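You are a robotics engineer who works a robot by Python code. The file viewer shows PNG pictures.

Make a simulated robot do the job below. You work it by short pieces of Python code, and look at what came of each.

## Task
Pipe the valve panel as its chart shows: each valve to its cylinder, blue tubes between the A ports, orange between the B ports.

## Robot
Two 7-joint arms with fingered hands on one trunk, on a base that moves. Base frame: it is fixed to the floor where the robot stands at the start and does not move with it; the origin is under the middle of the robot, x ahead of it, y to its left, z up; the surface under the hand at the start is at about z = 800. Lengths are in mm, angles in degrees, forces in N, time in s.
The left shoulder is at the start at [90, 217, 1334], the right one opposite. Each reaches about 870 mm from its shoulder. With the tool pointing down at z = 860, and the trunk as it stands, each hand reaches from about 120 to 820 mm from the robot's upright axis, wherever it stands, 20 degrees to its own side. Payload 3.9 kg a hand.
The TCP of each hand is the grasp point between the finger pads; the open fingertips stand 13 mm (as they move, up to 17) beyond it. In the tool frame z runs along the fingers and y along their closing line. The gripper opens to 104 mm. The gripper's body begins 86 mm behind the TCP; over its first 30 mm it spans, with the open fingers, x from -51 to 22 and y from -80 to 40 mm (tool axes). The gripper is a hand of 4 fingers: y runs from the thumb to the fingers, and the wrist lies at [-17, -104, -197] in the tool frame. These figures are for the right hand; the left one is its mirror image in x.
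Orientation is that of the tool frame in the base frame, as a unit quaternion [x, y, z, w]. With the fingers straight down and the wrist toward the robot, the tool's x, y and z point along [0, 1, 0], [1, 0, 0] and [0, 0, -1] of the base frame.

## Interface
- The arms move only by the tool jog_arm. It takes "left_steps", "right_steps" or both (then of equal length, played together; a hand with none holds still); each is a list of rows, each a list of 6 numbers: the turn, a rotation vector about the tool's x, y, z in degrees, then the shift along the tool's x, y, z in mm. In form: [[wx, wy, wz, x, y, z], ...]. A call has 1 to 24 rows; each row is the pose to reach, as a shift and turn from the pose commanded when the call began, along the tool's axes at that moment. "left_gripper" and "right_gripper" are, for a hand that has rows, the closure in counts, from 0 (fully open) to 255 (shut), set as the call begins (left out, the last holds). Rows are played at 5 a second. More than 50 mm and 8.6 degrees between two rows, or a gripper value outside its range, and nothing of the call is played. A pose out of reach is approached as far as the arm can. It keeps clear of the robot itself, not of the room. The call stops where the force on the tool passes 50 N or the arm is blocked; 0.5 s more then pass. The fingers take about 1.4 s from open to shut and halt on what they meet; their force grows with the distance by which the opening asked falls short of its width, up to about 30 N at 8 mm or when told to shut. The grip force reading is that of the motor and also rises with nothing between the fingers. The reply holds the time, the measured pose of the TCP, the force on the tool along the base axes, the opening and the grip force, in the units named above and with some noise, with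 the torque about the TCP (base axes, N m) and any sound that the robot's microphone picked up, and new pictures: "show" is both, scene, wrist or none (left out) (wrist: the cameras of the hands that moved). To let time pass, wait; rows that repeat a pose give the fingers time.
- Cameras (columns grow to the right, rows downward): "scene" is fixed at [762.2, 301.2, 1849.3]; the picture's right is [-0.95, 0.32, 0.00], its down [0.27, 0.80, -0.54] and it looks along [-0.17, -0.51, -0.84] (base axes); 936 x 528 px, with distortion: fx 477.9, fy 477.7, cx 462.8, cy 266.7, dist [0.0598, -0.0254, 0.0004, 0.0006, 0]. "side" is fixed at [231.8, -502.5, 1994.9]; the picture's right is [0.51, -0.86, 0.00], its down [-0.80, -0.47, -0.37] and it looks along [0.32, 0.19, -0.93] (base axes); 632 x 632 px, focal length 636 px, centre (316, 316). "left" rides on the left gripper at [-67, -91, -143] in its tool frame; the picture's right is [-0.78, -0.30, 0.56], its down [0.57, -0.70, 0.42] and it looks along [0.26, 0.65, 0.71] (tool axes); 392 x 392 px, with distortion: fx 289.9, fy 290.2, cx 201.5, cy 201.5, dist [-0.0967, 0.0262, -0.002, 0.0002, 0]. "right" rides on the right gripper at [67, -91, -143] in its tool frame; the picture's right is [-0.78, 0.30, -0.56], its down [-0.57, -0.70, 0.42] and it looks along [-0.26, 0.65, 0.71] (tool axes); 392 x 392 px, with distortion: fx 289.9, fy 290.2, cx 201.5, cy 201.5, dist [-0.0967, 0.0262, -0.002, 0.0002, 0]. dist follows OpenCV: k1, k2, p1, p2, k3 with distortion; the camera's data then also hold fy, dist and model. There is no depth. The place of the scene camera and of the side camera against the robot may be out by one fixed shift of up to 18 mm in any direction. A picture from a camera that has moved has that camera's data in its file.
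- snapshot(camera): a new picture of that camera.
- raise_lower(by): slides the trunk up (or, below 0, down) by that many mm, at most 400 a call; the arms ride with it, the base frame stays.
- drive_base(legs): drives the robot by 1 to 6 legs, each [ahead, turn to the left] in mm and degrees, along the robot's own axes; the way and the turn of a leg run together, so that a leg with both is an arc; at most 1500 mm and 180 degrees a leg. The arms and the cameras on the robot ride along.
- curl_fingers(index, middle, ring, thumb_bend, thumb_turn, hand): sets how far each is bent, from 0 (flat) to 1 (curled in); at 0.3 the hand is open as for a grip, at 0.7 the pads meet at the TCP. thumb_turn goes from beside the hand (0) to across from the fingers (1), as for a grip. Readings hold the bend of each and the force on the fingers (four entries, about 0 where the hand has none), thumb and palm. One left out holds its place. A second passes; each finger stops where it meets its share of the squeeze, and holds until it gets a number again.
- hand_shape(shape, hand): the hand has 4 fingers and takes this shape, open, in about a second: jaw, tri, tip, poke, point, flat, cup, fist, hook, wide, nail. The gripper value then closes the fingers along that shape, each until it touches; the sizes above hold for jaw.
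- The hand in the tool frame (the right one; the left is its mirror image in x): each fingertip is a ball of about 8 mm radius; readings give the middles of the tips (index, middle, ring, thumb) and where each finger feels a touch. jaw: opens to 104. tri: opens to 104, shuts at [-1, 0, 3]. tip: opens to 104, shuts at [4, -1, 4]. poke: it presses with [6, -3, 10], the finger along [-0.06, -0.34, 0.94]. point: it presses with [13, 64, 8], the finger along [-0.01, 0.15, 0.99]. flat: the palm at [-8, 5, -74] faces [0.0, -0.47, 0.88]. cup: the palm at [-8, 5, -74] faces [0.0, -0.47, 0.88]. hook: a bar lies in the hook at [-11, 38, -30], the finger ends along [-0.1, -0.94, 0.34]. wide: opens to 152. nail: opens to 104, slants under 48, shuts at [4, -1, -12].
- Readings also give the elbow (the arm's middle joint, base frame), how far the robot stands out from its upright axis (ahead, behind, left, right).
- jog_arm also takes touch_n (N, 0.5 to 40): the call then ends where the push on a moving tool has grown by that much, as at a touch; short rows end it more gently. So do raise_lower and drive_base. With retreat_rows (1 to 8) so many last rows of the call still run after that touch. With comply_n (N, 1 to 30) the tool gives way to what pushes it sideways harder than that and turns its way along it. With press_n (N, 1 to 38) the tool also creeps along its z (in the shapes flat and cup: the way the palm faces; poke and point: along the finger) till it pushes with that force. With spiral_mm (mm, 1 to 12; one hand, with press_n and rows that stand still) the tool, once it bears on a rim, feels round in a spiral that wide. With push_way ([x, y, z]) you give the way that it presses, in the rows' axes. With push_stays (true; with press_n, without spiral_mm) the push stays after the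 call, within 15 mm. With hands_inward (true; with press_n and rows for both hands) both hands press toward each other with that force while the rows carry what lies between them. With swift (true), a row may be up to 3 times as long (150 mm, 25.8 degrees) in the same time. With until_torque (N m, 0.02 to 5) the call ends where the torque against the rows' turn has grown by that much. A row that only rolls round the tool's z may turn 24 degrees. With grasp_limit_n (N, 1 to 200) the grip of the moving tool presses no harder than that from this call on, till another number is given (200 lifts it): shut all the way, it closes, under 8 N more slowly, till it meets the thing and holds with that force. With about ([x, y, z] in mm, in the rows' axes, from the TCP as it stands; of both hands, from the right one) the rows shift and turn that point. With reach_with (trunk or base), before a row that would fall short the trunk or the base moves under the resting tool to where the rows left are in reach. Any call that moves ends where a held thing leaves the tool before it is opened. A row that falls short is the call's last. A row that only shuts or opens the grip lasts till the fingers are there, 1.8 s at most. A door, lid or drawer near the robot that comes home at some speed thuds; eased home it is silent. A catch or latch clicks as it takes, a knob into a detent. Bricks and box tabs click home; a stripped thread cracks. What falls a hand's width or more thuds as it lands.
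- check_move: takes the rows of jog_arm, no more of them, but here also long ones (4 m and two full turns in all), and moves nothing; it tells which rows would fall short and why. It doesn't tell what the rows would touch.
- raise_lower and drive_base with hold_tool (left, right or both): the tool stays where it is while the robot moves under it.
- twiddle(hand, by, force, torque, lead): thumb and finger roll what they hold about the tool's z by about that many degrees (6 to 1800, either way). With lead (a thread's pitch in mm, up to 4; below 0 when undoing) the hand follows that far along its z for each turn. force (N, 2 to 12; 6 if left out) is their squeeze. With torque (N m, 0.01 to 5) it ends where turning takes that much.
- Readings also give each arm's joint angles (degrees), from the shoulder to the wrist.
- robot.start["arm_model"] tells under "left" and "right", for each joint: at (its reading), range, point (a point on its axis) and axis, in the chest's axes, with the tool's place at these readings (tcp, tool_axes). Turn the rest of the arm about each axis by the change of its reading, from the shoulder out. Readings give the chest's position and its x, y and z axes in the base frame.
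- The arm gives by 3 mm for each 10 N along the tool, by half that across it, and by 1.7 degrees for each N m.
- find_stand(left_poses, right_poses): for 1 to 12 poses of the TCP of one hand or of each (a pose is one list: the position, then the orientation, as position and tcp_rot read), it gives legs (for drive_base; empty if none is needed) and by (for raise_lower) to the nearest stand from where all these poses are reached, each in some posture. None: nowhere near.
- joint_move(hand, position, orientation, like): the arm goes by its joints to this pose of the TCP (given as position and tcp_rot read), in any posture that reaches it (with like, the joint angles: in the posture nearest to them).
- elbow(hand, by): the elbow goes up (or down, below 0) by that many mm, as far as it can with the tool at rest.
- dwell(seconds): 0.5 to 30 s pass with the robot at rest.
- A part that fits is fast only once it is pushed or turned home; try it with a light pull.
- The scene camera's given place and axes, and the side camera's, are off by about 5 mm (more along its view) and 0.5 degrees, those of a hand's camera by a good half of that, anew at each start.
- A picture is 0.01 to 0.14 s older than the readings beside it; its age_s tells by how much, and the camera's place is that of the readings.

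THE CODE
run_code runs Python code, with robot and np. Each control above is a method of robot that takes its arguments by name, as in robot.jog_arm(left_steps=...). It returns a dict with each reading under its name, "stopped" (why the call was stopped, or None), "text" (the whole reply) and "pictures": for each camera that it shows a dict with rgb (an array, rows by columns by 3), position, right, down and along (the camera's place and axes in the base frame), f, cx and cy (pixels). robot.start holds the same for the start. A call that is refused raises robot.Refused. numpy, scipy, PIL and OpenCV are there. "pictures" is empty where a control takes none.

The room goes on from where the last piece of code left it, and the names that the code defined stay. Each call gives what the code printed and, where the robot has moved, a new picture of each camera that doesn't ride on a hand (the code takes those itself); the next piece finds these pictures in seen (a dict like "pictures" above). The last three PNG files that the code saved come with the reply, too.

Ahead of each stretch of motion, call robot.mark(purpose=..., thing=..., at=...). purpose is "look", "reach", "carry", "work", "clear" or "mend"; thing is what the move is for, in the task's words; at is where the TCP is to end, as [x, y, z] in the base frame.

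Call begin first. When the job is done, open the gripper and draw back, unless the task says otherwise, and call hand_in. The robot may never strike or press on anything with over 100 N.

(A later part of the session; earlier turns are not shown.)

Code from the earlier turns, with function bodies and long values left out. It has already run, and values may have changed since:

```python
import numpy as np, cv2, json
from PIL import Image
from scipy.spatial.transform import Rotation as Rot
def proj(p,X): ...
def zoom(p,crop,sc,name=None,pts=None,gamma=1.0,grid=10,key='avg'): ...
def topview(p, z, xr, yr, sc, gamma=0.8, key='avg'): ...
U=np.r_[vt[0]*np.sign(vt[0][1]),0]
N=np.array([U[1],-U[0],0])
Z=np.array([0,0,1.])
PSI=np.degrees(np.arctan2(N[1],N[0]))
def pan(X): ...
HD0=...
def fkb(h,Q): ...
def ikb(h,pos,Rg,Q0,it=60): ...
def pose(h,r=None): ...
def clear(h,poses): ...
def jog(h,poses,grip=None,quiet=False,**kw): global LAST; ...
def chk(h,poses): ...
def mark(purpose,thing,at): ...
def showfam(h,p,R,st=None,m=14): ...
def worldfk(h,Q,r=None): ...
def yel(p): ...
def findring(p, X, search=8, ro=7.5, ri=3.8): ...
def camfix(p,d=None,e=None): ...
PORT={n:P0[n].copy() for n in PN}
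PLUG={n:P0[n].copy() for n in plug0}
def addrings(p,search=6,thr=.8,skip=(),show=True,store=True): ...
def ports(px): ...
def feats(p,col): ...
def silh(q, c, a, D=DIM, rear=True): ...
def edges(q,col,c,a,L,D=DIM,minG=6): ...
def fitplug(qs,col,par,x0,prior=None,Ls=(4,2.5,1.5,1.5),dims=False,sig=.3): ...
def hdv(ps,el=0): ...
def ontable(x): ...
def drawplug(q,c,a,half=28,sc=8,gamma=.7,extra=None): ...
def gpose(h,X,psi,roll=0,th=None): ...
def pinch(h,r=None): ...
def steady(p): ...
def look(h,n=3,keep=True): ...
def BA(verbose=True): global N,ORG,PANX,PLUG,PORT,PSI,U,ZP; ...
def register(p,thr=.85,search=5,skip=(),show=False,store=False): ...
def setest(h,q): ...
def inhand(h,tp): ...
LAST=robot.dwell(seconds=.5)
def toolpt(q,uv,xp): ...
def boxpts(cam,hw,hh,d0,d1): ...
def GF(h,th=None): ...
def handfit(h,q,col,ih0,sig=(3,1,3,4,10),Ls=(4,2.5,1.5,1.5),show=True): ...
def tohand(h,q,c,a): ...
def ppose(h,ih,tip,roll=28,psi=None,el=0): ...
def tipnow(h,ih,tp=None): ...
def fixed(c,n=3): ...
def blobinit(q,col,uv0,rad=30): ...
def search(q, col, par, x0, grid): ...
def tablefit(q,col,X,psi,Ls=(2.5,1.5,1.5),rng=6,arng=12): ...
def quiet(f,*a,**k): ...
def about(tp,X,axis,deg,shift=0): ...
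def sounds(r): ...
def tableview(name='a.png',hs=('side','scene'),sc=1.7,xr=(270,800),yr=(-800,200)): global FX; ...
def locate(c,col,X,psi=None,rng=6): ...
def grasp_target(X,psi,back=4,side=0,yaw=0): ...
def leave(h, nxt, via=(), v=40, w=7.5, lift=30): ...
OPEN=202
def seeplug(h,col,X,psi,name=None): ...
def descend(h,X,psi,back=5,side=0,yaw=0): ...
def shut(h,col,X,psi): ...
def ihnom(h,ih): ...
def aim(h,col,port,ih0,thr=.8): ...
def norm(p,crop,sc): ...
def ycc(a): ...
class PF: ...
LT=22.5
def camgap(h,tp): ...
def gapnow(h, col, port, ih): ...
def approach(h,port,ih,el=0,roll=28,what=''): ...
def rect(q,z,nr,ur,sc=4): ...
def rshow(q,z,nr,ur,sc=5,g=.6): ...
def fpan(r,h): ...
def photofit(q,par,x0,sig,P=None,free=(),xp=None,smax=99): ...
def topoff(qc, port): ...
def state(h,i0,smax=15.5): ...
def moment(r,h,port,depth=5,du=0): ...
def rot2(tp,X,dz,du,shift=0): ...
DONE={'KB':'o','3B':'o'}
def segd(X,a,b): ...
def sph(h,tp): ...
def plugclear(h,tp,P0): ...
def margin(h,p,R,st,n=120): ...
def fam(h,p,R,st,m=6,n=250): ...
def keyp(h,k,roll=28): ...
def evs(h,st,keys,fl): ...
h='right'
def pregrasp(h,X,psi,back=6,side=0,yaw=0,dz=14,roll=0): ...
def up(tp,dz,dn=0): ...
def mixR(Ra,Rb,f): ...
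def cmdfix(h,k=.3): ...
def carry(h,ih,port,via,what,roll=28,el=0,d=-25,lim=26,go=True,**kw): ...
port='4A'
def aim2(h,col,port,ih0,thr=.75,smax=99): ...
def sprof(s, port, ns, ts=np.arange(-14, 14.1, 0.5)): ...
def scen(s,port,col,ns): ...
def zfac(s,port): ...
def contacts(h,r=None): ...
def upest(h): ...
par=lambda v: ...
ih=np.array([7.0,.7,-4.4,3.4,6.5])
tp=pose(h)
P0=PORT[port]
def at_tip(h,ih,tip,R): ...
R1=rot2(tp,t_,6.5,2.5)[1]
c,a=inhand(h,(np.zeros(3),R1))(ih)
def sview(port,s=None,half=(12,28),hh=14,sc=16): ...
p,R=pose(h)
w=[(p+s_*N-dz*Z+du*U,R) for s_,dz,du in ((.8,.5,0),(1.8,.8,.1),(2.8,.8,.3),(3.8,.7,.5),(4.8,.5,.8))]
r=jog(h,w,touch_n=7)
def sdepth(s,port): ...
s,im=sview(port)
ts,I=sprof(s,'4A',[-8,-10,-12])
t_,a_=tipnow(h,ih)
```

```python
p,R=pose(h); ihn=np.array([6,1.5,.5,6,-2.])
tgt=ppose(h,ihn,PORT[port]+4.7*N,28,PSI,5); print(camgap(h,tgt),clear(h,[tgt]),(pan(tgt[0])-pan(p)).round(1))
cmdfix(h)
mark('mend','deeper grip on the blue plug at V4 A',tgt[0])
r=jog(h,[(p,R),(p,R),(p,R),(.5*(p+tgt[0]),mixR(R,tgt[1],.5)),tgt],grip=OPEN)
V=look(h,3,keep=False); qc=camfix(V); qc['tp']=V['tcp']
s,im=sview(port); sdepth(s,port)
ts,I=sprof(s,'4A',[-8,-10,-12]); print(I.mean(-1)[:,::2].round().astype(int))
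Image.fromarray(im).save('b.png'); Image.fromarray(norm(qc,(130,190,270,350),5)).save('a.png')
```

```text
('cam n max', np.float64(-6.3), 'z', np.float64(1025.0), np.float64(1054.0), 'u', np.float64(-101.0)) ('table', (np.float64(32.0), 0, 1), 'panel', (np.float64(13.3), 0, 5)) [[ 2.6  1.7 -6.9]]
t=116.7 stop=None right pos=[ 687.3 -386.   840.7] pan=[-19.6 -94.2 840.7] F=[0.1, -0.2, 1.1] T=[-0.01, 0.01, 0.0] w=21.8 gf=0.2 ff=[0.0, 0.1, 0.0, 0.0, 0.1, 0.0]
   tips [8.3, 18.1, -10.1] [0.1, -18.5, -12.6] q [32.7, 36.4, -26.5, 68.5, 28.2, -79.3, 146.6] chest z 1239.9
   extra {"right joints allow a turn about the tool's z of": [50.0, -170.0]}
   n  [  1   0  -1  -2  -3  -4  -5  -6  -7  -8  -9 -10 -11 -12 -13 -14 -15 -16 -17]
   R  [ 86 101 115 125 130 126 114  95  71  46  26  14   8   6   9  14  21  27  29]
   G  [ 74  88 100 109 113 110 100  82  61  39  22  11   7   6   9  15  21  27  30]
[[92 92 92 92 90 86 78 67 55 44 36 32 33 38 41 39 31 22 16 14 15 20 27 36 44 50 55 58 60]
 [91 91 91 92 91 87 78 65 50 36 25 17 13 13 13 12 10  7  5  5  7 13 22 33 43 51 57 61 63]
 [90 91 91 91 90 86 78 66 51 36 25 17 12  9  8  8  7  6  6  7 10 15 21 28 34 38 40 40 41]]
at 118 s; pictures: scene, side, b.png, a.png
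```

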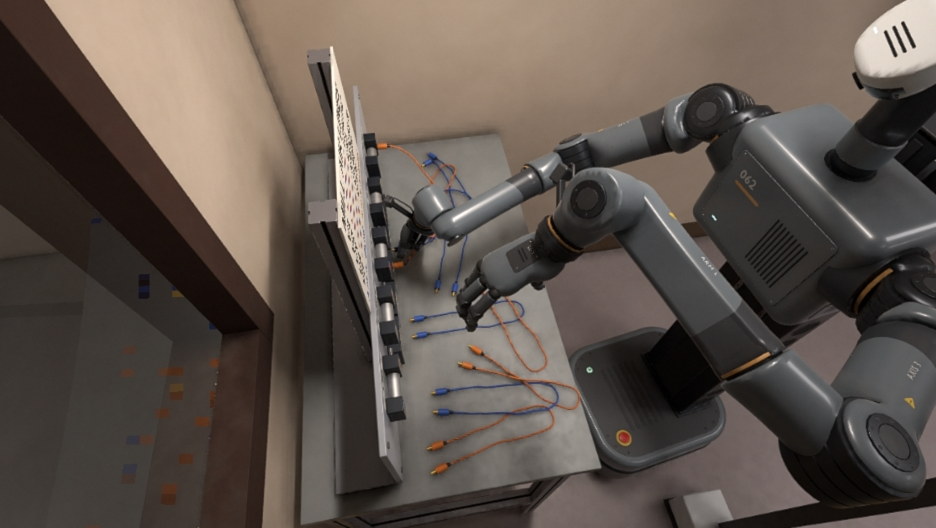

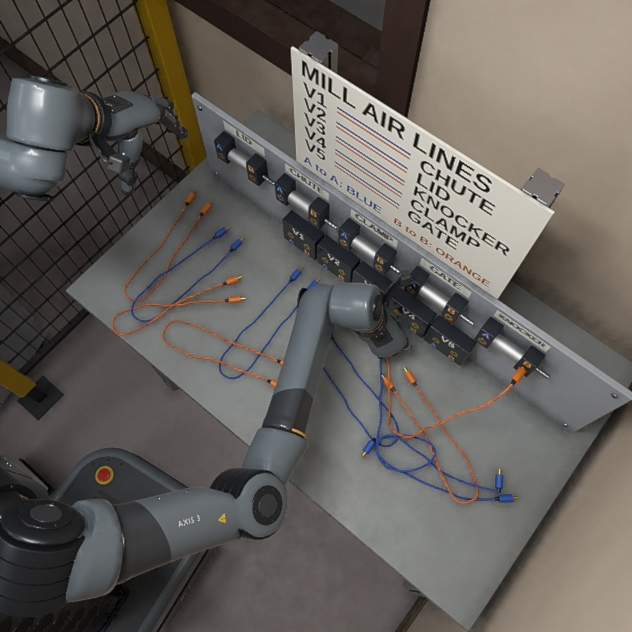

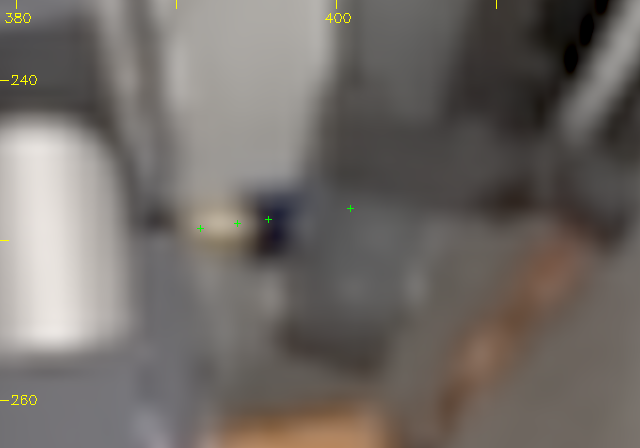

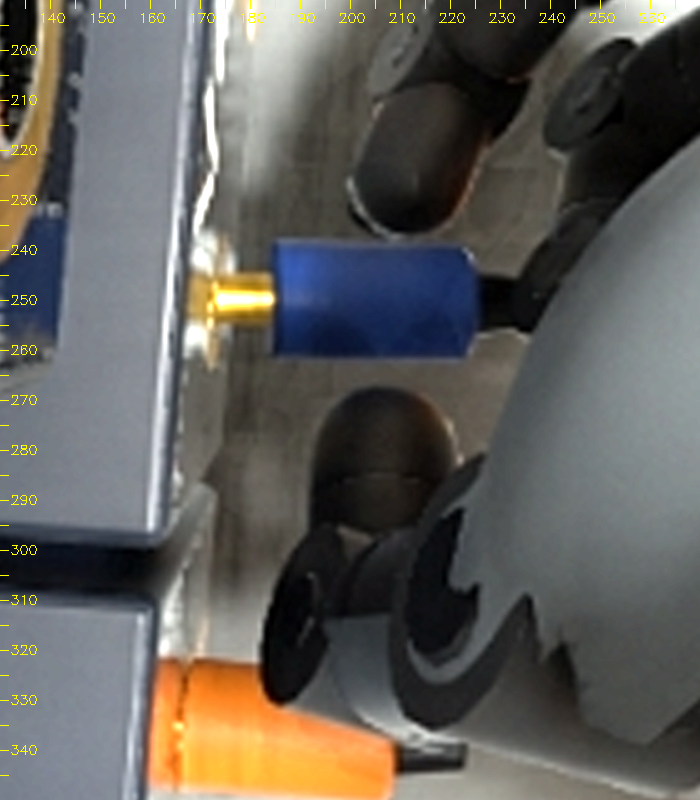

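```python
q=register(V,thr=.7); setest(h,q)
def onport(port): 
    def f(v):
        a=hdv(PSI+v[1],v[2]); return PORT[port]+v[3]*U+v[4]*Z+(v[0]-LT)*a,a
    return f
xx,pf,P,rms=photofit(q,onport(port),[3.2,3,6,0,0],[3,10,10,.5,.3],smax=17); print(xx.round(2),rms)
c_,a_=onport(port)(xx); print('in hand',tohand(h,q,c_,a_).round(1),'centre',(pan(c_)-pan(PORT[port])).round(1))
Image.fromarray(drawplug(q,c_,a_,half=45,sc=6,gamma=.55)).save('a.png')
```

```text
no rings
[4.51 4.07 3.47 0.24 0.02] 2.169353384252897
in hand [ 3.4  0.4  2.   8.3 -5.1] centre [[-17.9  -1.   -1.1]]
at 118 s; pictures: a.png
```

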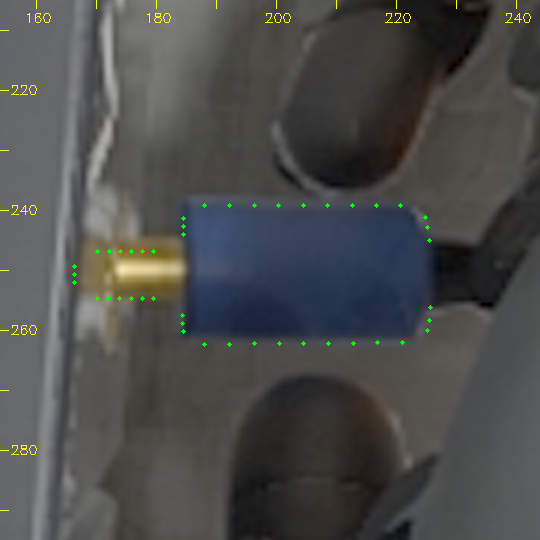

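```python
p,R=pose(h)
r=jog(h,[(p-2.2*N-1*U,R)],quiet=True)
p,R=pose(h)
r=jog(h,[(p,R)]*4,grip=255,grasp_limit_n=28); moment(r,h,port); print(contacts(h))
V=look(h,3,keep=False); qc=camfix(V); qc['tp']=V['tcp']; setest(h,qc)
x,pf,P,rms=photofit(qc,inhand(h,qc['tp']),[5.5,2,upest(h),7,-4],[5,5,.05,30,30],smax=17); t_,a_=tipnow(h,x); print(x.round(2),rms,(pan(t_)-pan(PORT[port])).round(1),np.degrees([a_@U,a_@Z]).round(1))
s,im=sview(port); ts,I=sprof(s,'4A',[-10,-12]); print(I.mean(-1)[:,::2].round().astype(int))
Image.fromarray(norm(qc,(130,190,270,350),5)).save('a.png')
```

```text
t=120.8 stop=None right pos=[ 683.6 -387.9  839.1] pan=[-22.9 -96.6 839.1] F=[0.7, -2.4, 0.0] T=[0.08, 0.04, -0.03] w=5.3 gf=28.3 ff=[24.3, 0.0, 0.0, 0.1, 21.7, 0.0]
   tips [8.5, 8.1, -12.8] [-0.8, -12.4, -13.4] q [32.1, 36.6, -26.2, 69.3, 28.2, -79.6, 146.7] chest z 1239.5
   extra {'left_mean force': [0.05, 0.07, 0.1], 'right_mean force': [0.44, -1.34, 0.09], 'right_touch': [[7.2, 4.0, -13.8], None, None, [0.6, -8.1, -15.4]], "right joints allow a turn about the tool's z of": [60.0, -180.0]}
   F n,u,z [ 0.6 -1.3  0.1] moment about tip n,u,z [53. 44.  4.] []
[array([ 0.4, -6.4,  2.2]), array([-3.6,  6.9,  1.6])]
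[ 6.54  1.78  1.9   8.03 -4.59] 2.9411948687959235 [[ 5.  -1.1 -0.7]] [3.3 3.6]
[[97 98 98 96 92 85 74 60 47 38 35 34 34 32 30 26 21 18 16 16 19 25 32 39 46 50 53 54 54]
 [95 95 96 94 89 81 71 59 47 39 34 33 33 31 28 25 21 18 16 17 19 23 29 36 42 46 48 49 48]]
at 122 s; pictures: scene, side, a.png
```

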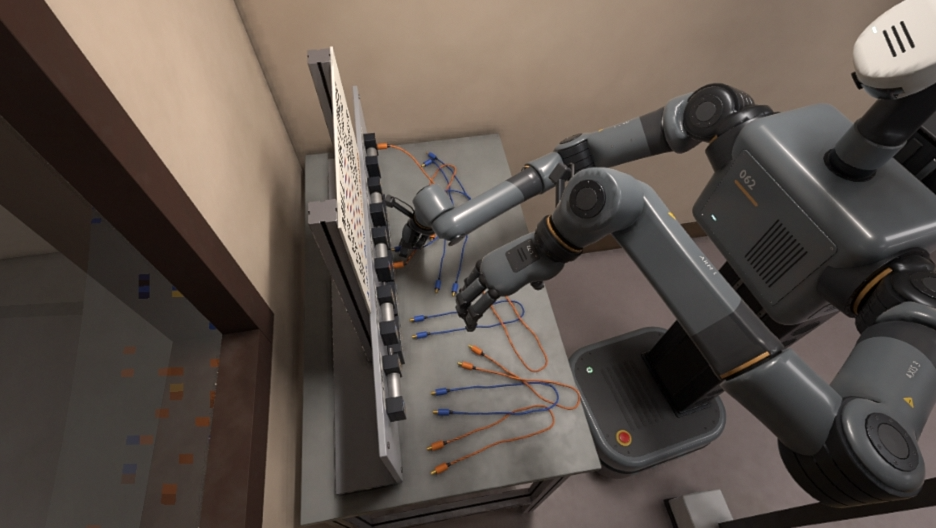

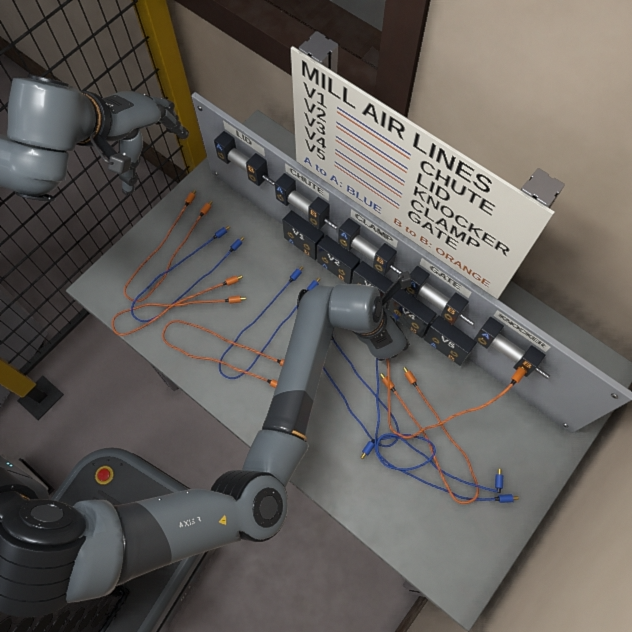

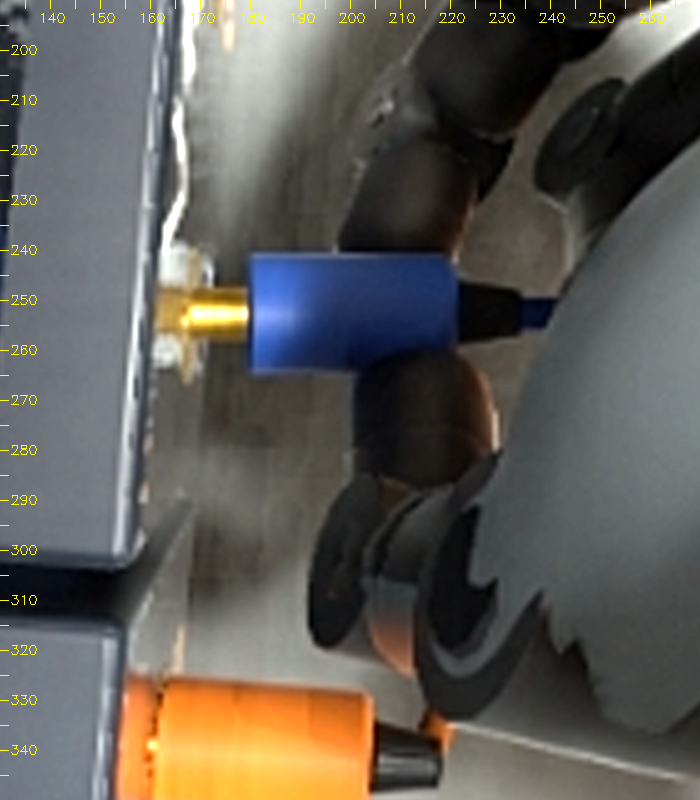

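```python
def pushhome(h,port,dyaw,dpitch,depth,ku=.2,kz=.2,touch=15,extra=6.5,what=''):
    sg=1 if h=='right' else -1
    tp=pose(h); X0=PORT[port]+min(depth,2)*N; tot=10.7-depth+extra
    ss=np.r_[.3,.8,np.arange(2,tot+.6,1.3)]
    w=[]
    for i,s_ in enumerate(ss):
        f=min(1,(i+1)/2); load=max(0,s_-(5-depth))
        w.append(rot2(tp,X0,f*dyaw,f*dpitch,s_*N+min(load,9)*(sg*ku*U+kz*Z)))
    print('  ',camgap(h,rot2(tp,X0,dyaw,dpitch,(12.5-depth)*N)))
    mark('work',what,tp[0]+(10.7-depth)*N)
    r=jog(h,w,touch_n=touch); moment(r,h,port,depth=8); print(contacts(h)); return r
r=pushhome(h,port,-4.5,4.3,3.4,what='blue tube plug into V4 A')
s,im=sview(port); sdepth(s,port); Image.fromarray(im).save('b.png')
V=look(h,2,keep=False); Image.fromarray(norm(V,(130,190,270,350),4)).save('a.png')
```

```text
('cam n max', np.float64(16.7), 'z', np.float64(1023.0), np.float64(1054.0), 'u', np.float64(-100.0))
t=124.3 stop=None right pos=[ 691.3 -386.8  839.4] pan=[-15.5 -94.4 839.4] F=[-13.2, -0.5, -2.9] T=[0.06, -0.12, -0.16] w=4.6 gf=27.7 ff=[27.2, 0.0, 0.0, 0.0, 21.8, 0.1]
   tips [8.5, 8.1, -12.8] [-3.3, -9.1, -15.9] q [38.4, 33.6, -27.0, 60.4, 29.7, -83.6, 148.0] chest z 1239.5
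   extra {'right_touch': [[7.3, 4.8, -13.5], None, None, [-0.6, -5.8, -17.1]], "right joints allow a turn about the tool's z of": [30.0, -180.0]}
   F n,u,z [-13.   -2.5  -2.9] moment about tip n,u,z [ 24.  29. -41.] []
[array([ 0.5, -7.2,  1.9]), array([-5.9,  5. ,  2.5])]
   n  [  1   0  -1  -2  -3  -4  -5  -6  -7  -8  -9 -10 -11 -12 -13 -14 -15 -16 -17]
   R  [50 43 33 23 14  9  6  6  6  6  7  9 12 16 19 22 23 24 23]
   G  [46 40 29 20 12  8  7  7  8  8  9 11 14 17 19 21 22 22 22]
at 125 s; pictures: scene, side, b.png, a.png
```

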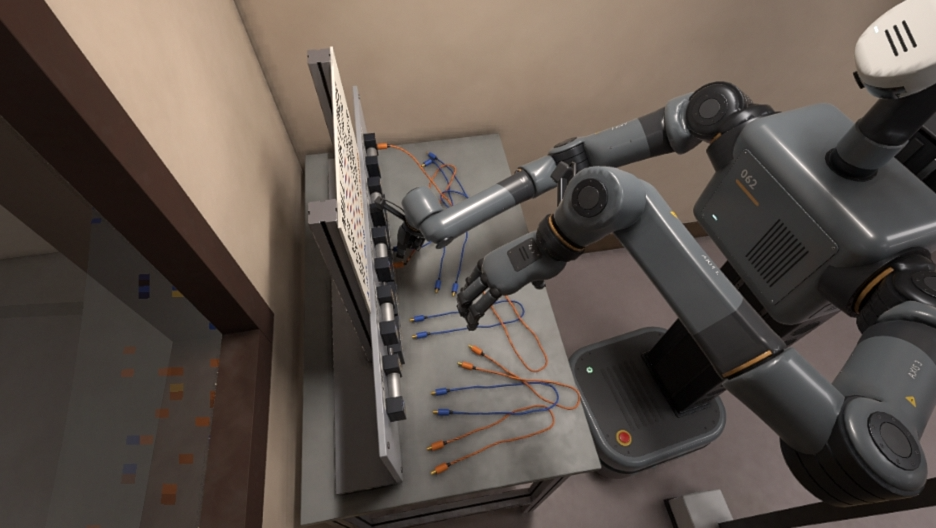

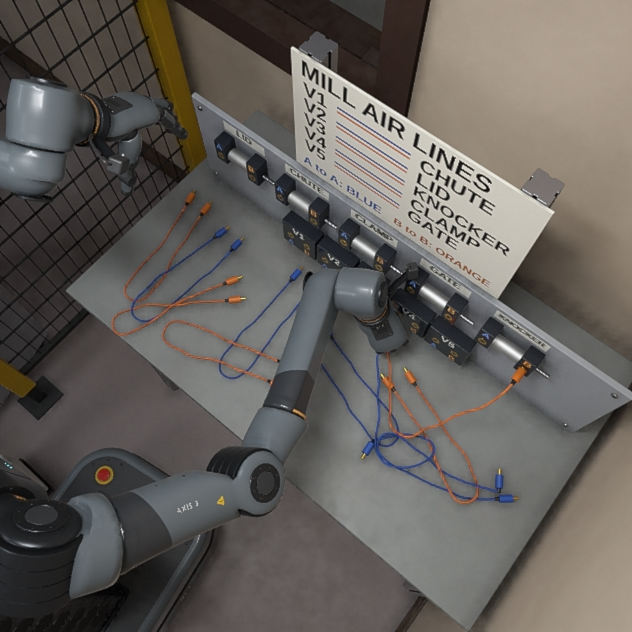

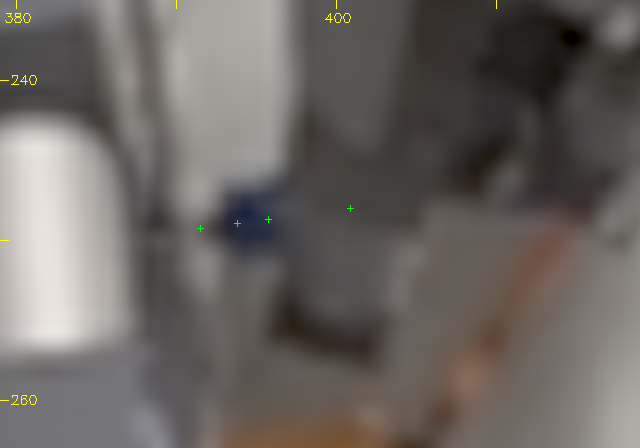

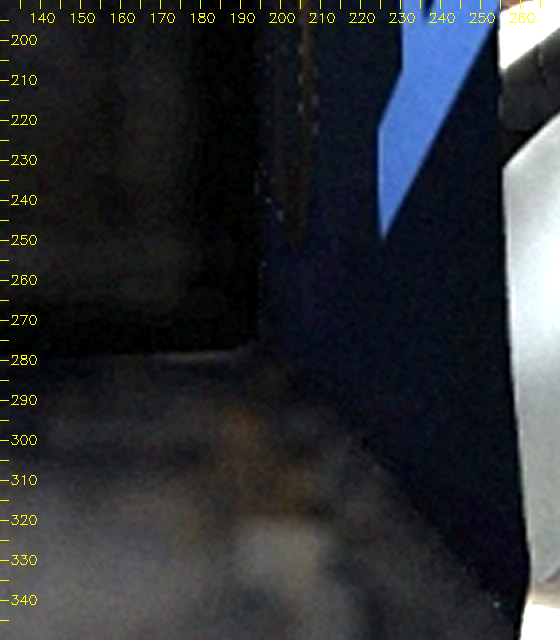

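```python
tp=pose(h); X0=PORT[port]+3*N
w=[rot2(tp,X0,-1.8*f,1.0*f,s_*(N+.1*U+.1*Z)) for s_,f in ((.5,.5),(1.5,1),(2.7,1),(3.9,1),(5.1,1))]
print(camgap(h,w[2]))
r=jog(h,w,touch_n=7); moment(r,h,port,depth=8); print(contacts(h),camgap(h,pose(h)))
s,im=sview(port); sdepth(s,port); Image.fromarray(im).save('b.png')
```

```text
('cam n max', np.float64(22.0), 'z', np.float64(1023.0), np.float64(1053.0), 'u', np.float64(-101.0))
t=126.4 stop=None right pos=[ 694.6 -385.6  839.3] pan=[-12.4 -92.7 839.3] F=[-15.4, 0.9, -2.7] T=[0.02, -0.2, -0.17] w=4.2 gf=28.2 ff=[26.1, 0.0, 0.0, 0.0, 21.8, 0.0]
   tips [8.5, 8.1, -12.8] [-3.3, -9.1, -15.9] q [40.7, 32.3, -27.3, 56.5, 29.8, -83.9, 148.9] chest z 1239.6
   extra {'right_touch': [[7.0, 5.0, -13.6], None, None, [0.1, -3.9, -17.1]], "right joints allow a turn about the tool's z of": [30.0, -180.0], 'heard': 'snap'}
   F n,u,z [-15.4  -1.5  -2.7] moment about tip n,u,z [ 10.  -3. -44.] ['heard: snap']
[array([ 0.1, -7.3,  1.8]), array([-5.6,  2.9,  2.7])] ('cam n max', np.float64(22.1), 'z', np.float64(1022.0), np.float64(1053.0), 'u', np.float64(-100.0))
   n  [  1   0  -1  -2  -3  -4  -5  -6  -7  -8  -9 -10 -11 -12 -13 -14 -15 -16 -17]
   R  [12  8  3  1  2  5  9 13 15 16 16 15 15 16 16 17 17 16 16]
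   G  [13  9  4  2  2  5  9 12 14 15 14 14 13 14 15 15 15 14 14]
at 126 s; pictures: scene, side, b.png
```

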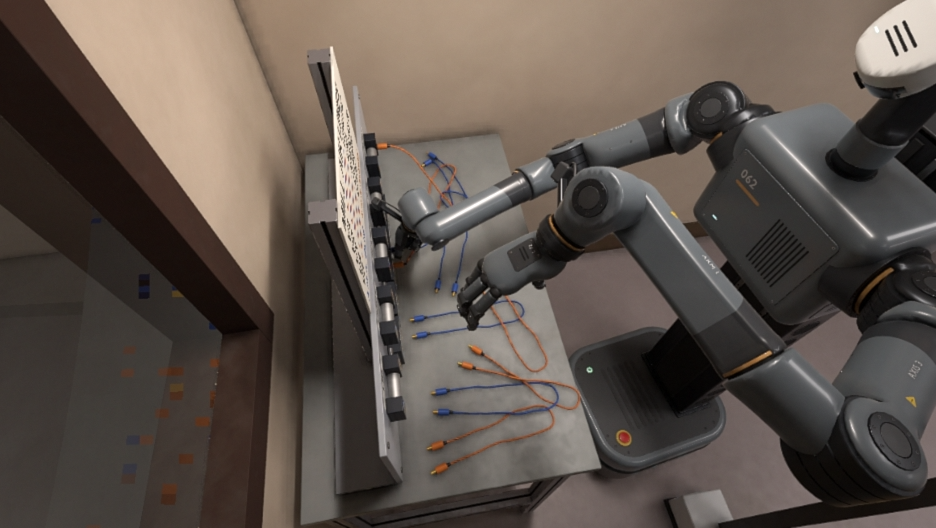

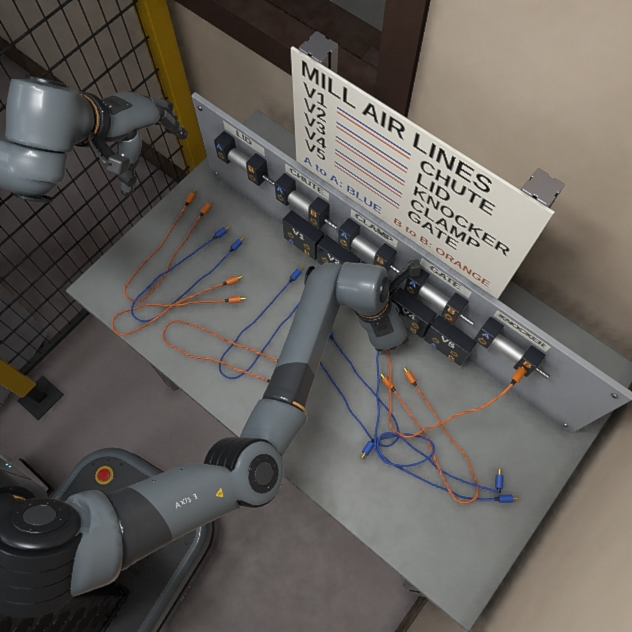

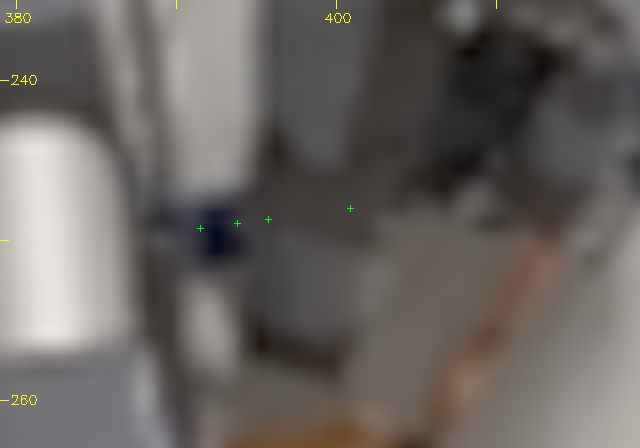

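```python
def tug(h,port,what):
    p,R=pose(h); F=fpan(LAST,h); d=(-F[0]+3.5)/2.0
    lat=.3*(F[1]*U+F[2]*Z)
    mark('work','light pull on '+what,p-2*N)
    r=jog(h,[(p-f*d*N+f*lat,R) for f in (.45,.8,1,1)],quiet=True); F=fpan(r,h); print('  pull',F,sounds(r),contacts(h)); return F
F=tug(h,port,'the blue tube at V4 A')
DONE['4A']='b'
FX={c:fixed(c,8) for c in ('side','scene')}
Image.fromarray(topview(FX['side'],804,(370,770),(-330,170),2.8)).save('a.png')
Image.fromarray(topview(FX['scene'],804,(370,770),(-330,170),2.8)).save('b.png')
```

```text
pull [ 1.5 -4.7 -3.2] [] [array([ 0.9, -7.4,  1.4]), array([-5.3,  2.5,  3.3])]
at 127 s; pictures: scene, side, a.png, b.png
```

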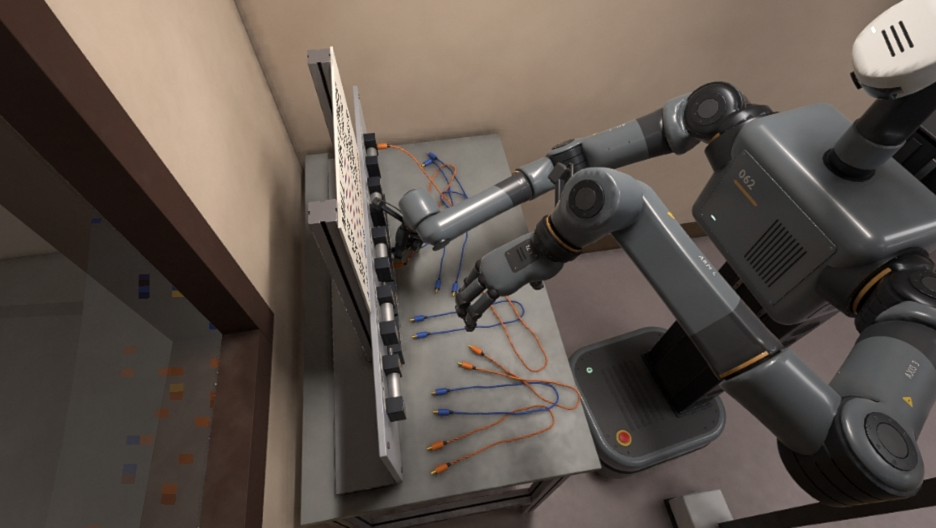

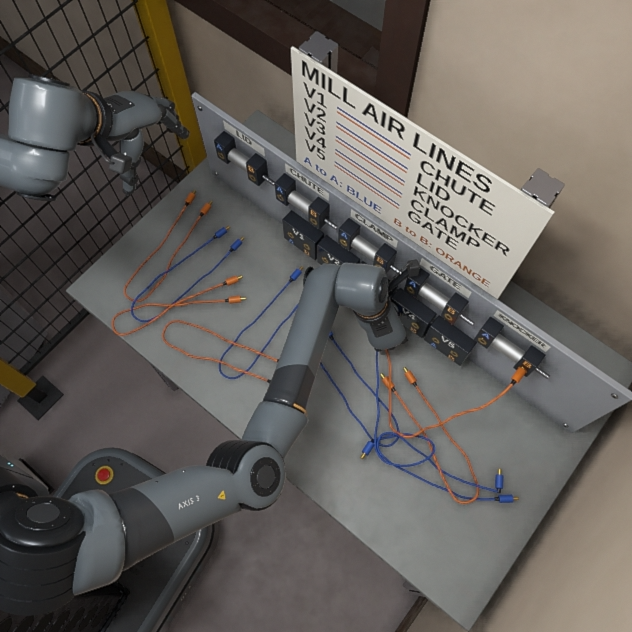

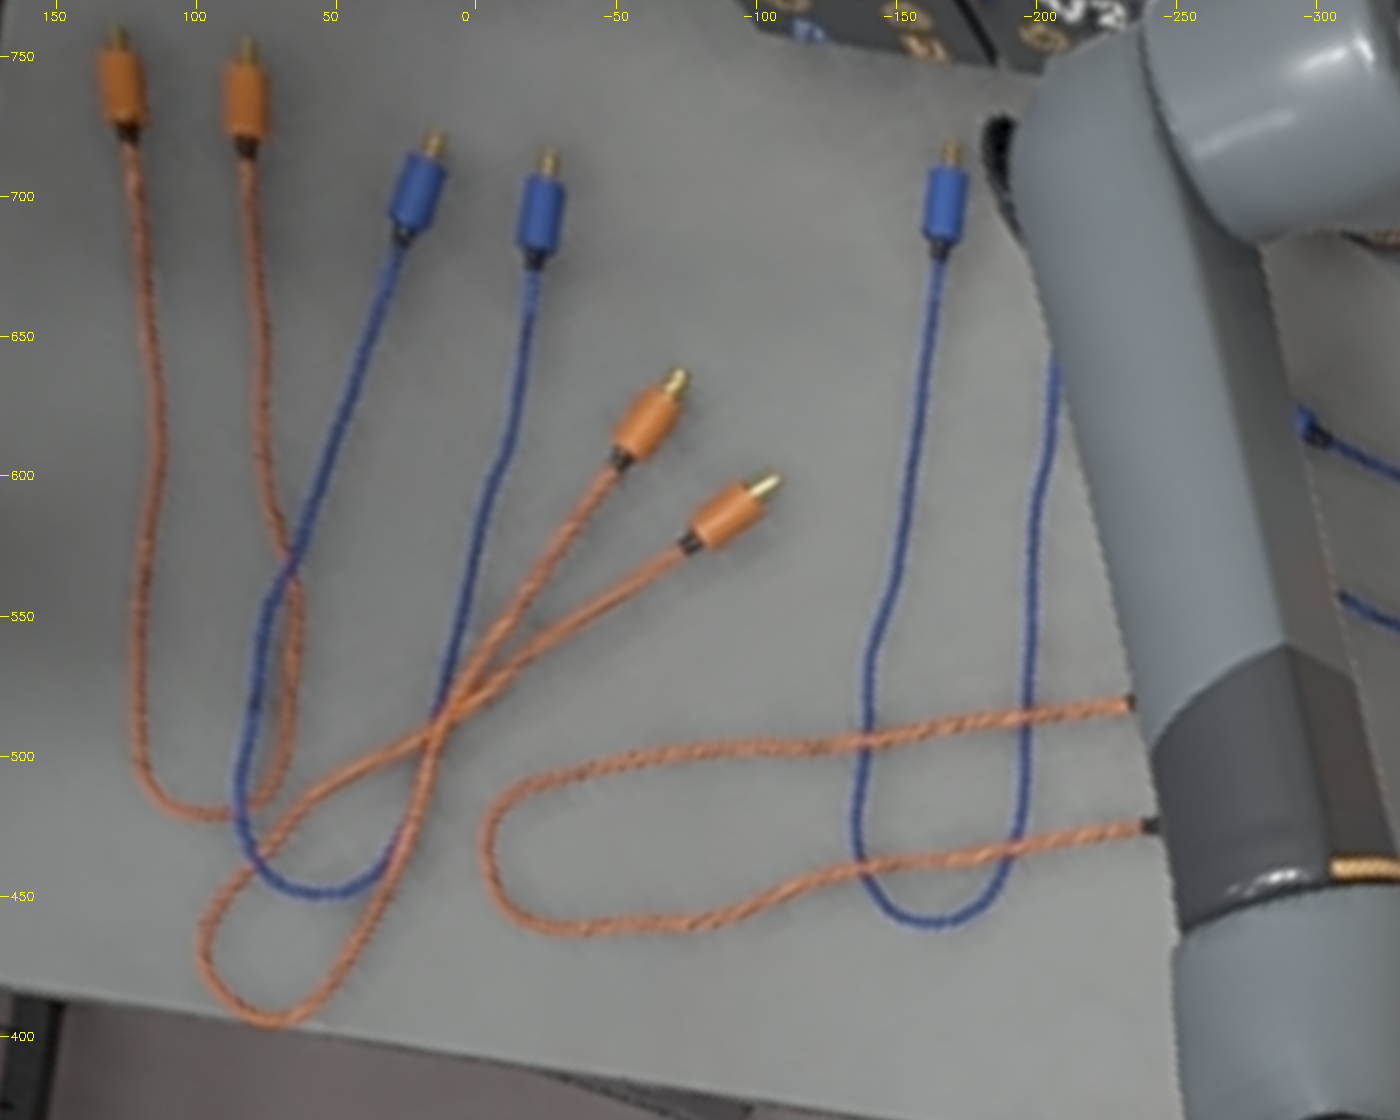

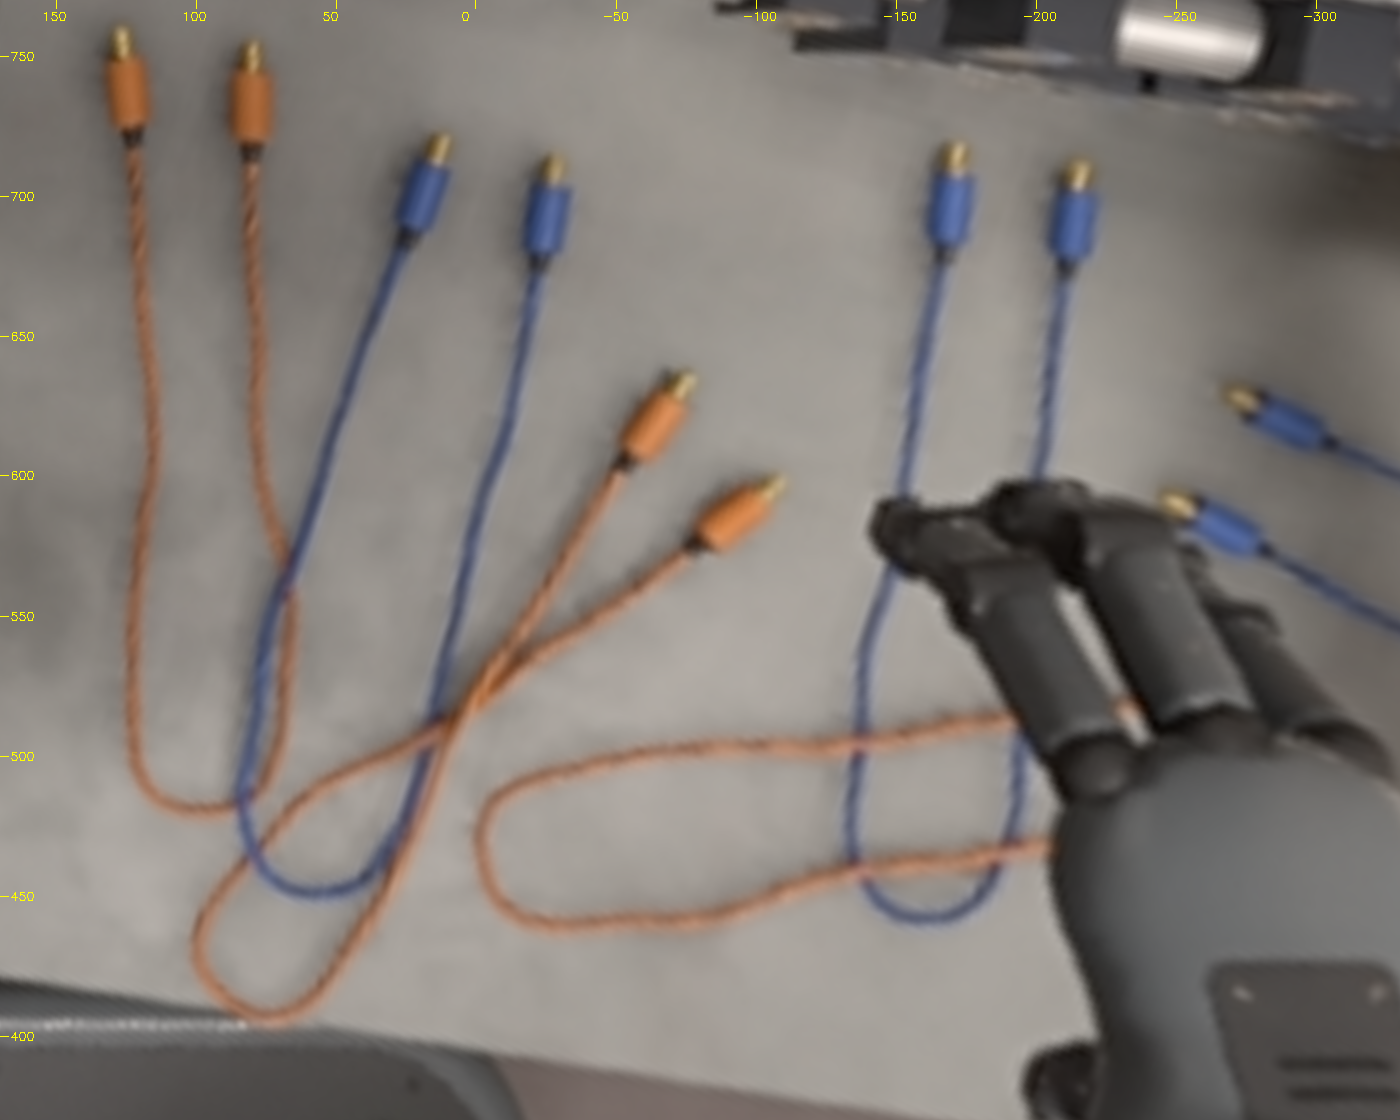

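```python
def chest(r=None):
    r=r or LAST; return np.array(r['chest position']),np.array(r['chest axes']).T
def ikw(h,tp,q0,st=None):
    cp,Rc=chest() if st is None else (np.array([st[0],st[1],st[3]]),Rot.from_euler('z',st[2],degrees=True).as_matrix())
    Q,e,m,el=ikb(h,(Rc.T@(tp[0]-cp))[None],(Rc.T@tp[1])[None],np.array([q0],float),it=80); return Q[0],e[0],m[0]
def jpath(h,qa,qb,n=25,st=None):
    cp,Rc=chest() if st is None else (np.array([st[0],st[1],st[3]]),Rot.from_euler('z',st[2],degrees=True).as_matrix())
    Q=np.linspace(qa,qb,n); p,R,P,A=fkb(h,Q); return [(Rc@a+cp,Rc@b) for a,b in zip(p,R)],P@Rc.T+cp
print([np.round(a,2) for a in fkb('right',np.array([[0,0,0,30,0,0,0.]]))[3][0]])
Xo,pso=PLUG['O3a'],HD0['O3a']; qn=LAST['right_joint angles']
res=[]
for sx,sz,sh in ((560,930,0),(500,930,10),(450,930,20),(500,990,10),(450,990,20)):
    S=gpose(h,[sx,-400,sz],sh,roll=15); qa,e,m=ikw(h,S,[30,40,-27,75,32,-85,140])
    for ex,ey,ez,eh in ((521,-255,900,-84),(450,-280,900,-84),(400,-300,900,-84),(400,-300,950,-84),(450,-320,920,-60),(400,-320,920,-50),(450,-320,920,-30)):
        E=gpose(h,[ex,ey,ez],eh); qb,e2,m2=ikw(h,E,[70,30,-100,50,-80,95,20])
        if e>1 or e2>1: continue
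        w,P=jpath(h,qa,qb); c=clear(h,w)
        print((sx,sz,sh),(ex,ey,ez,eh),qa.round().astype(int),qb.round().astype(int),'m',round(m2),'table',c[1][0],'panel',c[3][0],'zmax',max(p[2] for p,R in w).round())
```

```text
[array([ 0.  , -0.96,  0.3 ]), array([-1.,  0., -0.]), array([ 0., -0., -1.]), array([ 0., -1.,  0.]), array([ 0.5 , -0.  , -0.87]), array([-0., -1.,  0.]), array([ 0.5 , -0.  , -0.87])]
(560, 930, 0) (521, -255, 900, -84) [ 17   3  13 100 -22 -99  98] [  80   40 -107   54  -69  100   38] m 15 table 43.9 panel 0.8 zmax 1176.0
(560, 930, 0) (450, -280, 900, -84) [ 17   3  13 100 -22 -99  98] [  79   55 -106   77  -73   95   47] m 20 table 61.7 panel 15.0 zmax 1235.0
(560, 930, 0) (400, -300, 900, -84) [ 17   3  13 100 -22 -99  98] [  76   64 -104   90  -77   94   51] m 21 table 66.3 panel 23.0 zmax 1261.0
(560, 930, 0) (400, -300, 950, -84) [ 17   3  13 100 -22 -99  98] [  83   68 -106   95  -73   97   52] m 18 table 112.6 panel 24.6 zmax 1294.0
(560, 930, 0) (450, -320, 920, -60) [ 17   3  13 100 -22 -99  98] [  84   62 -108   90  -86   95   32] m 20 table 74.4 panel 25.1 zmax 1286.0
(560, 930, 0) (400, -320, 920, -50) [ 17   3  13 100 -22 -99  98] [  83   68 -108  106  -95   95   34] m 20 table 79.4 panel 39.0 zmax 1323.0
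(560, 930, 0) (450, -320, 920, -30) [ 17   3  13 100 -22 -99  98] [  85   67 -109  105 -105   92   18] m 23 table 77.2 panel 41.2 zmax 1334.0
(500, 930, 10) (521, -255, 900, -84) [ -2  35  -4 119  12 -99 116] [  80   40 -107   54  -69  100   38] m 15 table 30.6 panel 25.3 zmax 1019.0
(500, 930, 10) (450, -280, 900, -84) [ -2  35  -4 119  12 -99 116] [  79   55 -106   77  -73   95   47] m 20 table 52.7 panel 50.4 zmax 1069.0
(500, 930, 10) (400, -300, 900, -84) [ -2  35  -4 119  12 -99 116] [  76   64 -104   90  -77   94   51] m 21 table 61.4 panel 63.5 zmax 1091.0
(500, 930, 10) (400, -300, 950, -84) [ -2  35  -4 119  12 -99 116] [  83   68 -106   95  -73   97   52] m 18 table 104.7 panel 67.4 zmax 1119.0
(500, 930, 10) (450, -320, 920, -60) [ -2  35  -4 119  12 -99 116] [  84   62 -108   90  -86   95   32] m 20 table 62.0 panel 65.4 zmax 1111.0
(500, 930, 10) (400, -320, 920, -50) [ -2  35  -4 119  12 -99 116] [  83   68 -108  106  -95   95   34] m 20 table 69.3 panel 82.0 zmax 1143.0
(500, 930, 10) (450, -320, 920, -30) [ -2  35  -4 119  12 -99 116] [  85   67 -109  105 -105   92   18] m 23 table 63.3 panel 82.2 zmax 1154.0
(450, 930, 20) (521, -255, 900, -84) [-15  43   0 129  19 -92 111] [  80   40 -107   54  -69  100   38] m 15 table 26.5 panel 62.1 zmax 992.0
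(450, 930, 20) (450, -280, 900, -84) [-15  43   0 129  19 -92 111] [  79   55 -106   77  -73   95   47] m 20 table 50.8 panel 83.0 zmax 1042.0
(450, 930, 20) (400, -300, 900, -84) [-15  43   0 129  19 -92 111] [  76   64 -104   90  -77   94   51] m 21 table 60.7 panel 96.2 zmax 1064.0
(450, 930, 20) (400, -300, 950, -84) [-15  43   0 129  19 -92 111] [  83   68 -106   95  -73   97   52] m 18 table 103.7 panel 100.7 zmax 1092.0
(450, 930, 20) (450, -320, 920, -60) [-15  43   0 129  19 -92 111] [  84   62 -108   90  -86   95   32] m 20 table 59.1 panel 97.7 zmax 1081.0
(450, 930, 20) (400, -320, 920, -50) [-15  43   0 129  19 -92 111] [  83   68 -108  106  -95   95   34] m 20 table 67.9 panel 113.0 zmax 1113.0
(450, 930, 20) (450, -320, 920, -30) [-15  43   0 129  19 -92 111] [  85   67 -109  105 -105   92   18] m 23 table 60.0 panel 113.2 zmax 1122.0
(500, 990, 10) (521, -255, 900, -84) [ -1  69  -9 127  41 -94 138] [  80   40 -107   54  -69  100   38] m 15 table 43.2 panel 29.3 zmax 1015.0
(500, 990, 10) (450, -280, 900, -84) [ -1  69  -9 127  41 -94 138] [  79   55 -106   77  -73   95   47] m 20 table 64.1 panel 62.6 zmax 1054.0
(500, 990, 10) (400, -300, 900, -84) [ -1  69  -9 127  41 -94 138] [  76   64 -104   90  -77   94   51] m 21 table 70.7 panel 76.8 zmax 1070.0
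(500, 990, 10) (400, -300, 950, -84) [ -1  69  -9 127  41 -94 138] [  83   68 -106   95  -73   97   52] m 18 table 116.8 panel 85.5 zmax 1096.0
(500, 990, 10) (450, -320, 920, -60) [ -1  69  -9 127  41 -94 138] [  84   62 -108   90  -86   95   32] m 20 table 73.0 panel 82.1 zmax 1085.0
(500, 990, 10) (400, -320, 920, -50) [ -1  69  -9 127  41 -94 138] [  83   68 -108  106  -95   95   34] m 20 table 79.6 panel 96.1 zmax 1107.0
(500, 990, 10) (450, -320, 920, -30) [ -1  69  -9 127  41 -94 138] [  85   67 -109  105 -105   92   18] m 23 table 71.8 panel 98.1 zmax 1115.0
(450, 990, 20) (521, -255, 900, -84) [-18  66   5 136  39 -90 126] [  80   40 -107   54  -69  100   38] m 15 table 37.1 panel 56.1 zmax 1008.0
(450, 990, 20) (450, -280, 900, -84) [-18  66   5 136  39 -90 126] [  79   55 -106   77  -73   95   47] m 20 table 60.9 panel 93.4 zmax 1051.0
(450, 990, 20) (400, -300, 900, -84) [-18  66   5 136  39 -90 126] [  76   64 -104   90  -77   94   51] m 21 table 68.5 panel 111.2 zmax 1070.0
(450, 990, 20) (400, -300, 950, -84) [-18  66   5 136  39 -90 126] [  83   68 -106   95  -73   97   52] m 18 table 114.3 panel 118.0 zmax 1097.0
(450, 990, 20) (450, -320, 920, -60) [-18  66   5 136  39 -90 126] [  84   62 -108   90  -86   95   32] m 20 table 69.1 panel 113.9 zmax 1084.0
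(450, 990, 20) (400, -320, 920, -50) [-18  66   5 136  39 -90 126] [  83   68 -108  106  -95   95   34] m 20 table 77.2 panel 132.1 zmax 1109.0
(450, 990, 20) (450, -320, 920, -30) [-18  66   5 136  39 -90 126] [  85   67 -109  105 -105   92   18] m 23 table 68.2 panel 132.7 zmax 1117.0
at 127 s; pictures: none, as the robot has not moved
```

```python
S=gpose(h,[480,-400,955],12,roll=15)
p,R=pose(h); w=leave(h,[S],via=[(p-60*N+55*Z-15*U,mixR(R,S[1],.15))]); print(len(w)); c=chk(h,w)
cmdfix(h); mark('clear','blue tube at V4 A',S[0])
r=jog(h,w,grip=OPEN)
qa=np.array(LAST['right_joint angles'])
for E0 in ((521,-255,900),(490,-268,900),(460,-280,900)):
    E=gpose(h,E0,-84); qb,e2,m2=ikw(h,E,[70,30,-100,50,-80,95,20]); w,P=jpath(h,qa,qb); print(E0,qb.round(),round(m2),clear(h,w),max(p[2] for p,R in w).round())
tableview('a.png',hs=('side',),sc=2.2,xr=(330,760),yr=(-800,-150))
for k in ('O3a','O3b'):
    print(k,end=' '); X,ps=locate('side','o',PLUG[k],HD0[k]); PLUG[k]=X; HD0[k]=ps
```

```text
11
check: every row is in reach
right fingertips at the last pose, as now bent (base frame): [[483.0, -410.0, 955.0], [448.0, -411.0, 993.0], [428.0, -408.0, 993.0], [472.0, -393.0, 961.0]] ('table', (np.float64(32.8), 0, 1), 'panel', (np.float64(-2.2), 0, 5))
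t=130.0 stop=None right pos=[ 479.5 -399.3  941.8] pan=[-222.9 -139.   941.8] F=[0.2, -0.3, -0.4] T=[-0.04, 0.04, 0.0] w=22.1 gf=0.2 ff=[0.0, 0.0, 0.0, 0.1, 0.0, 0.0]
   tips [8.5, 17.8, -10.8] [0.7, -19.9, -12.7] q [-7.8, 59.0, -6.7, 127.7, 30.4, -93.4, 130.6] chest z 1240.0
   extra {"right joints allow a turn about the tool's z of": [50.0, -360.0]}
(521, -255, 900) [  80.   40. -107.   54.  -69.  100.   38.] 15 ('table', (np.float64(34.4), 21, 0), 'panel', (np.float64(39.2), 7, 1)) 989.0
(490, -268, 900) [  80.   47. -107.   65.  -70.   98.   43.] 17 ('table', (np.float64(45.9), 21, 0), 'panel', (np.float64(50.8), 7, 1)) 1011.0
(460, -280, 900) [  79.   53. -106.   74.  -72.   96.   46.] 19 ('table', (np.float64(54.4), 21, 0), 'panel', (np.float64(61.5), 6, 1)) 1028.0
O3a   plug [ 520.32 -252.94  -80.72] pan [-205.   12.] [45]
O3b   plug [ 469.48 -264.05 -108.  ] pan [-253.   -7.] [0]
at 130 s; pictures: scene, side, a.png
```

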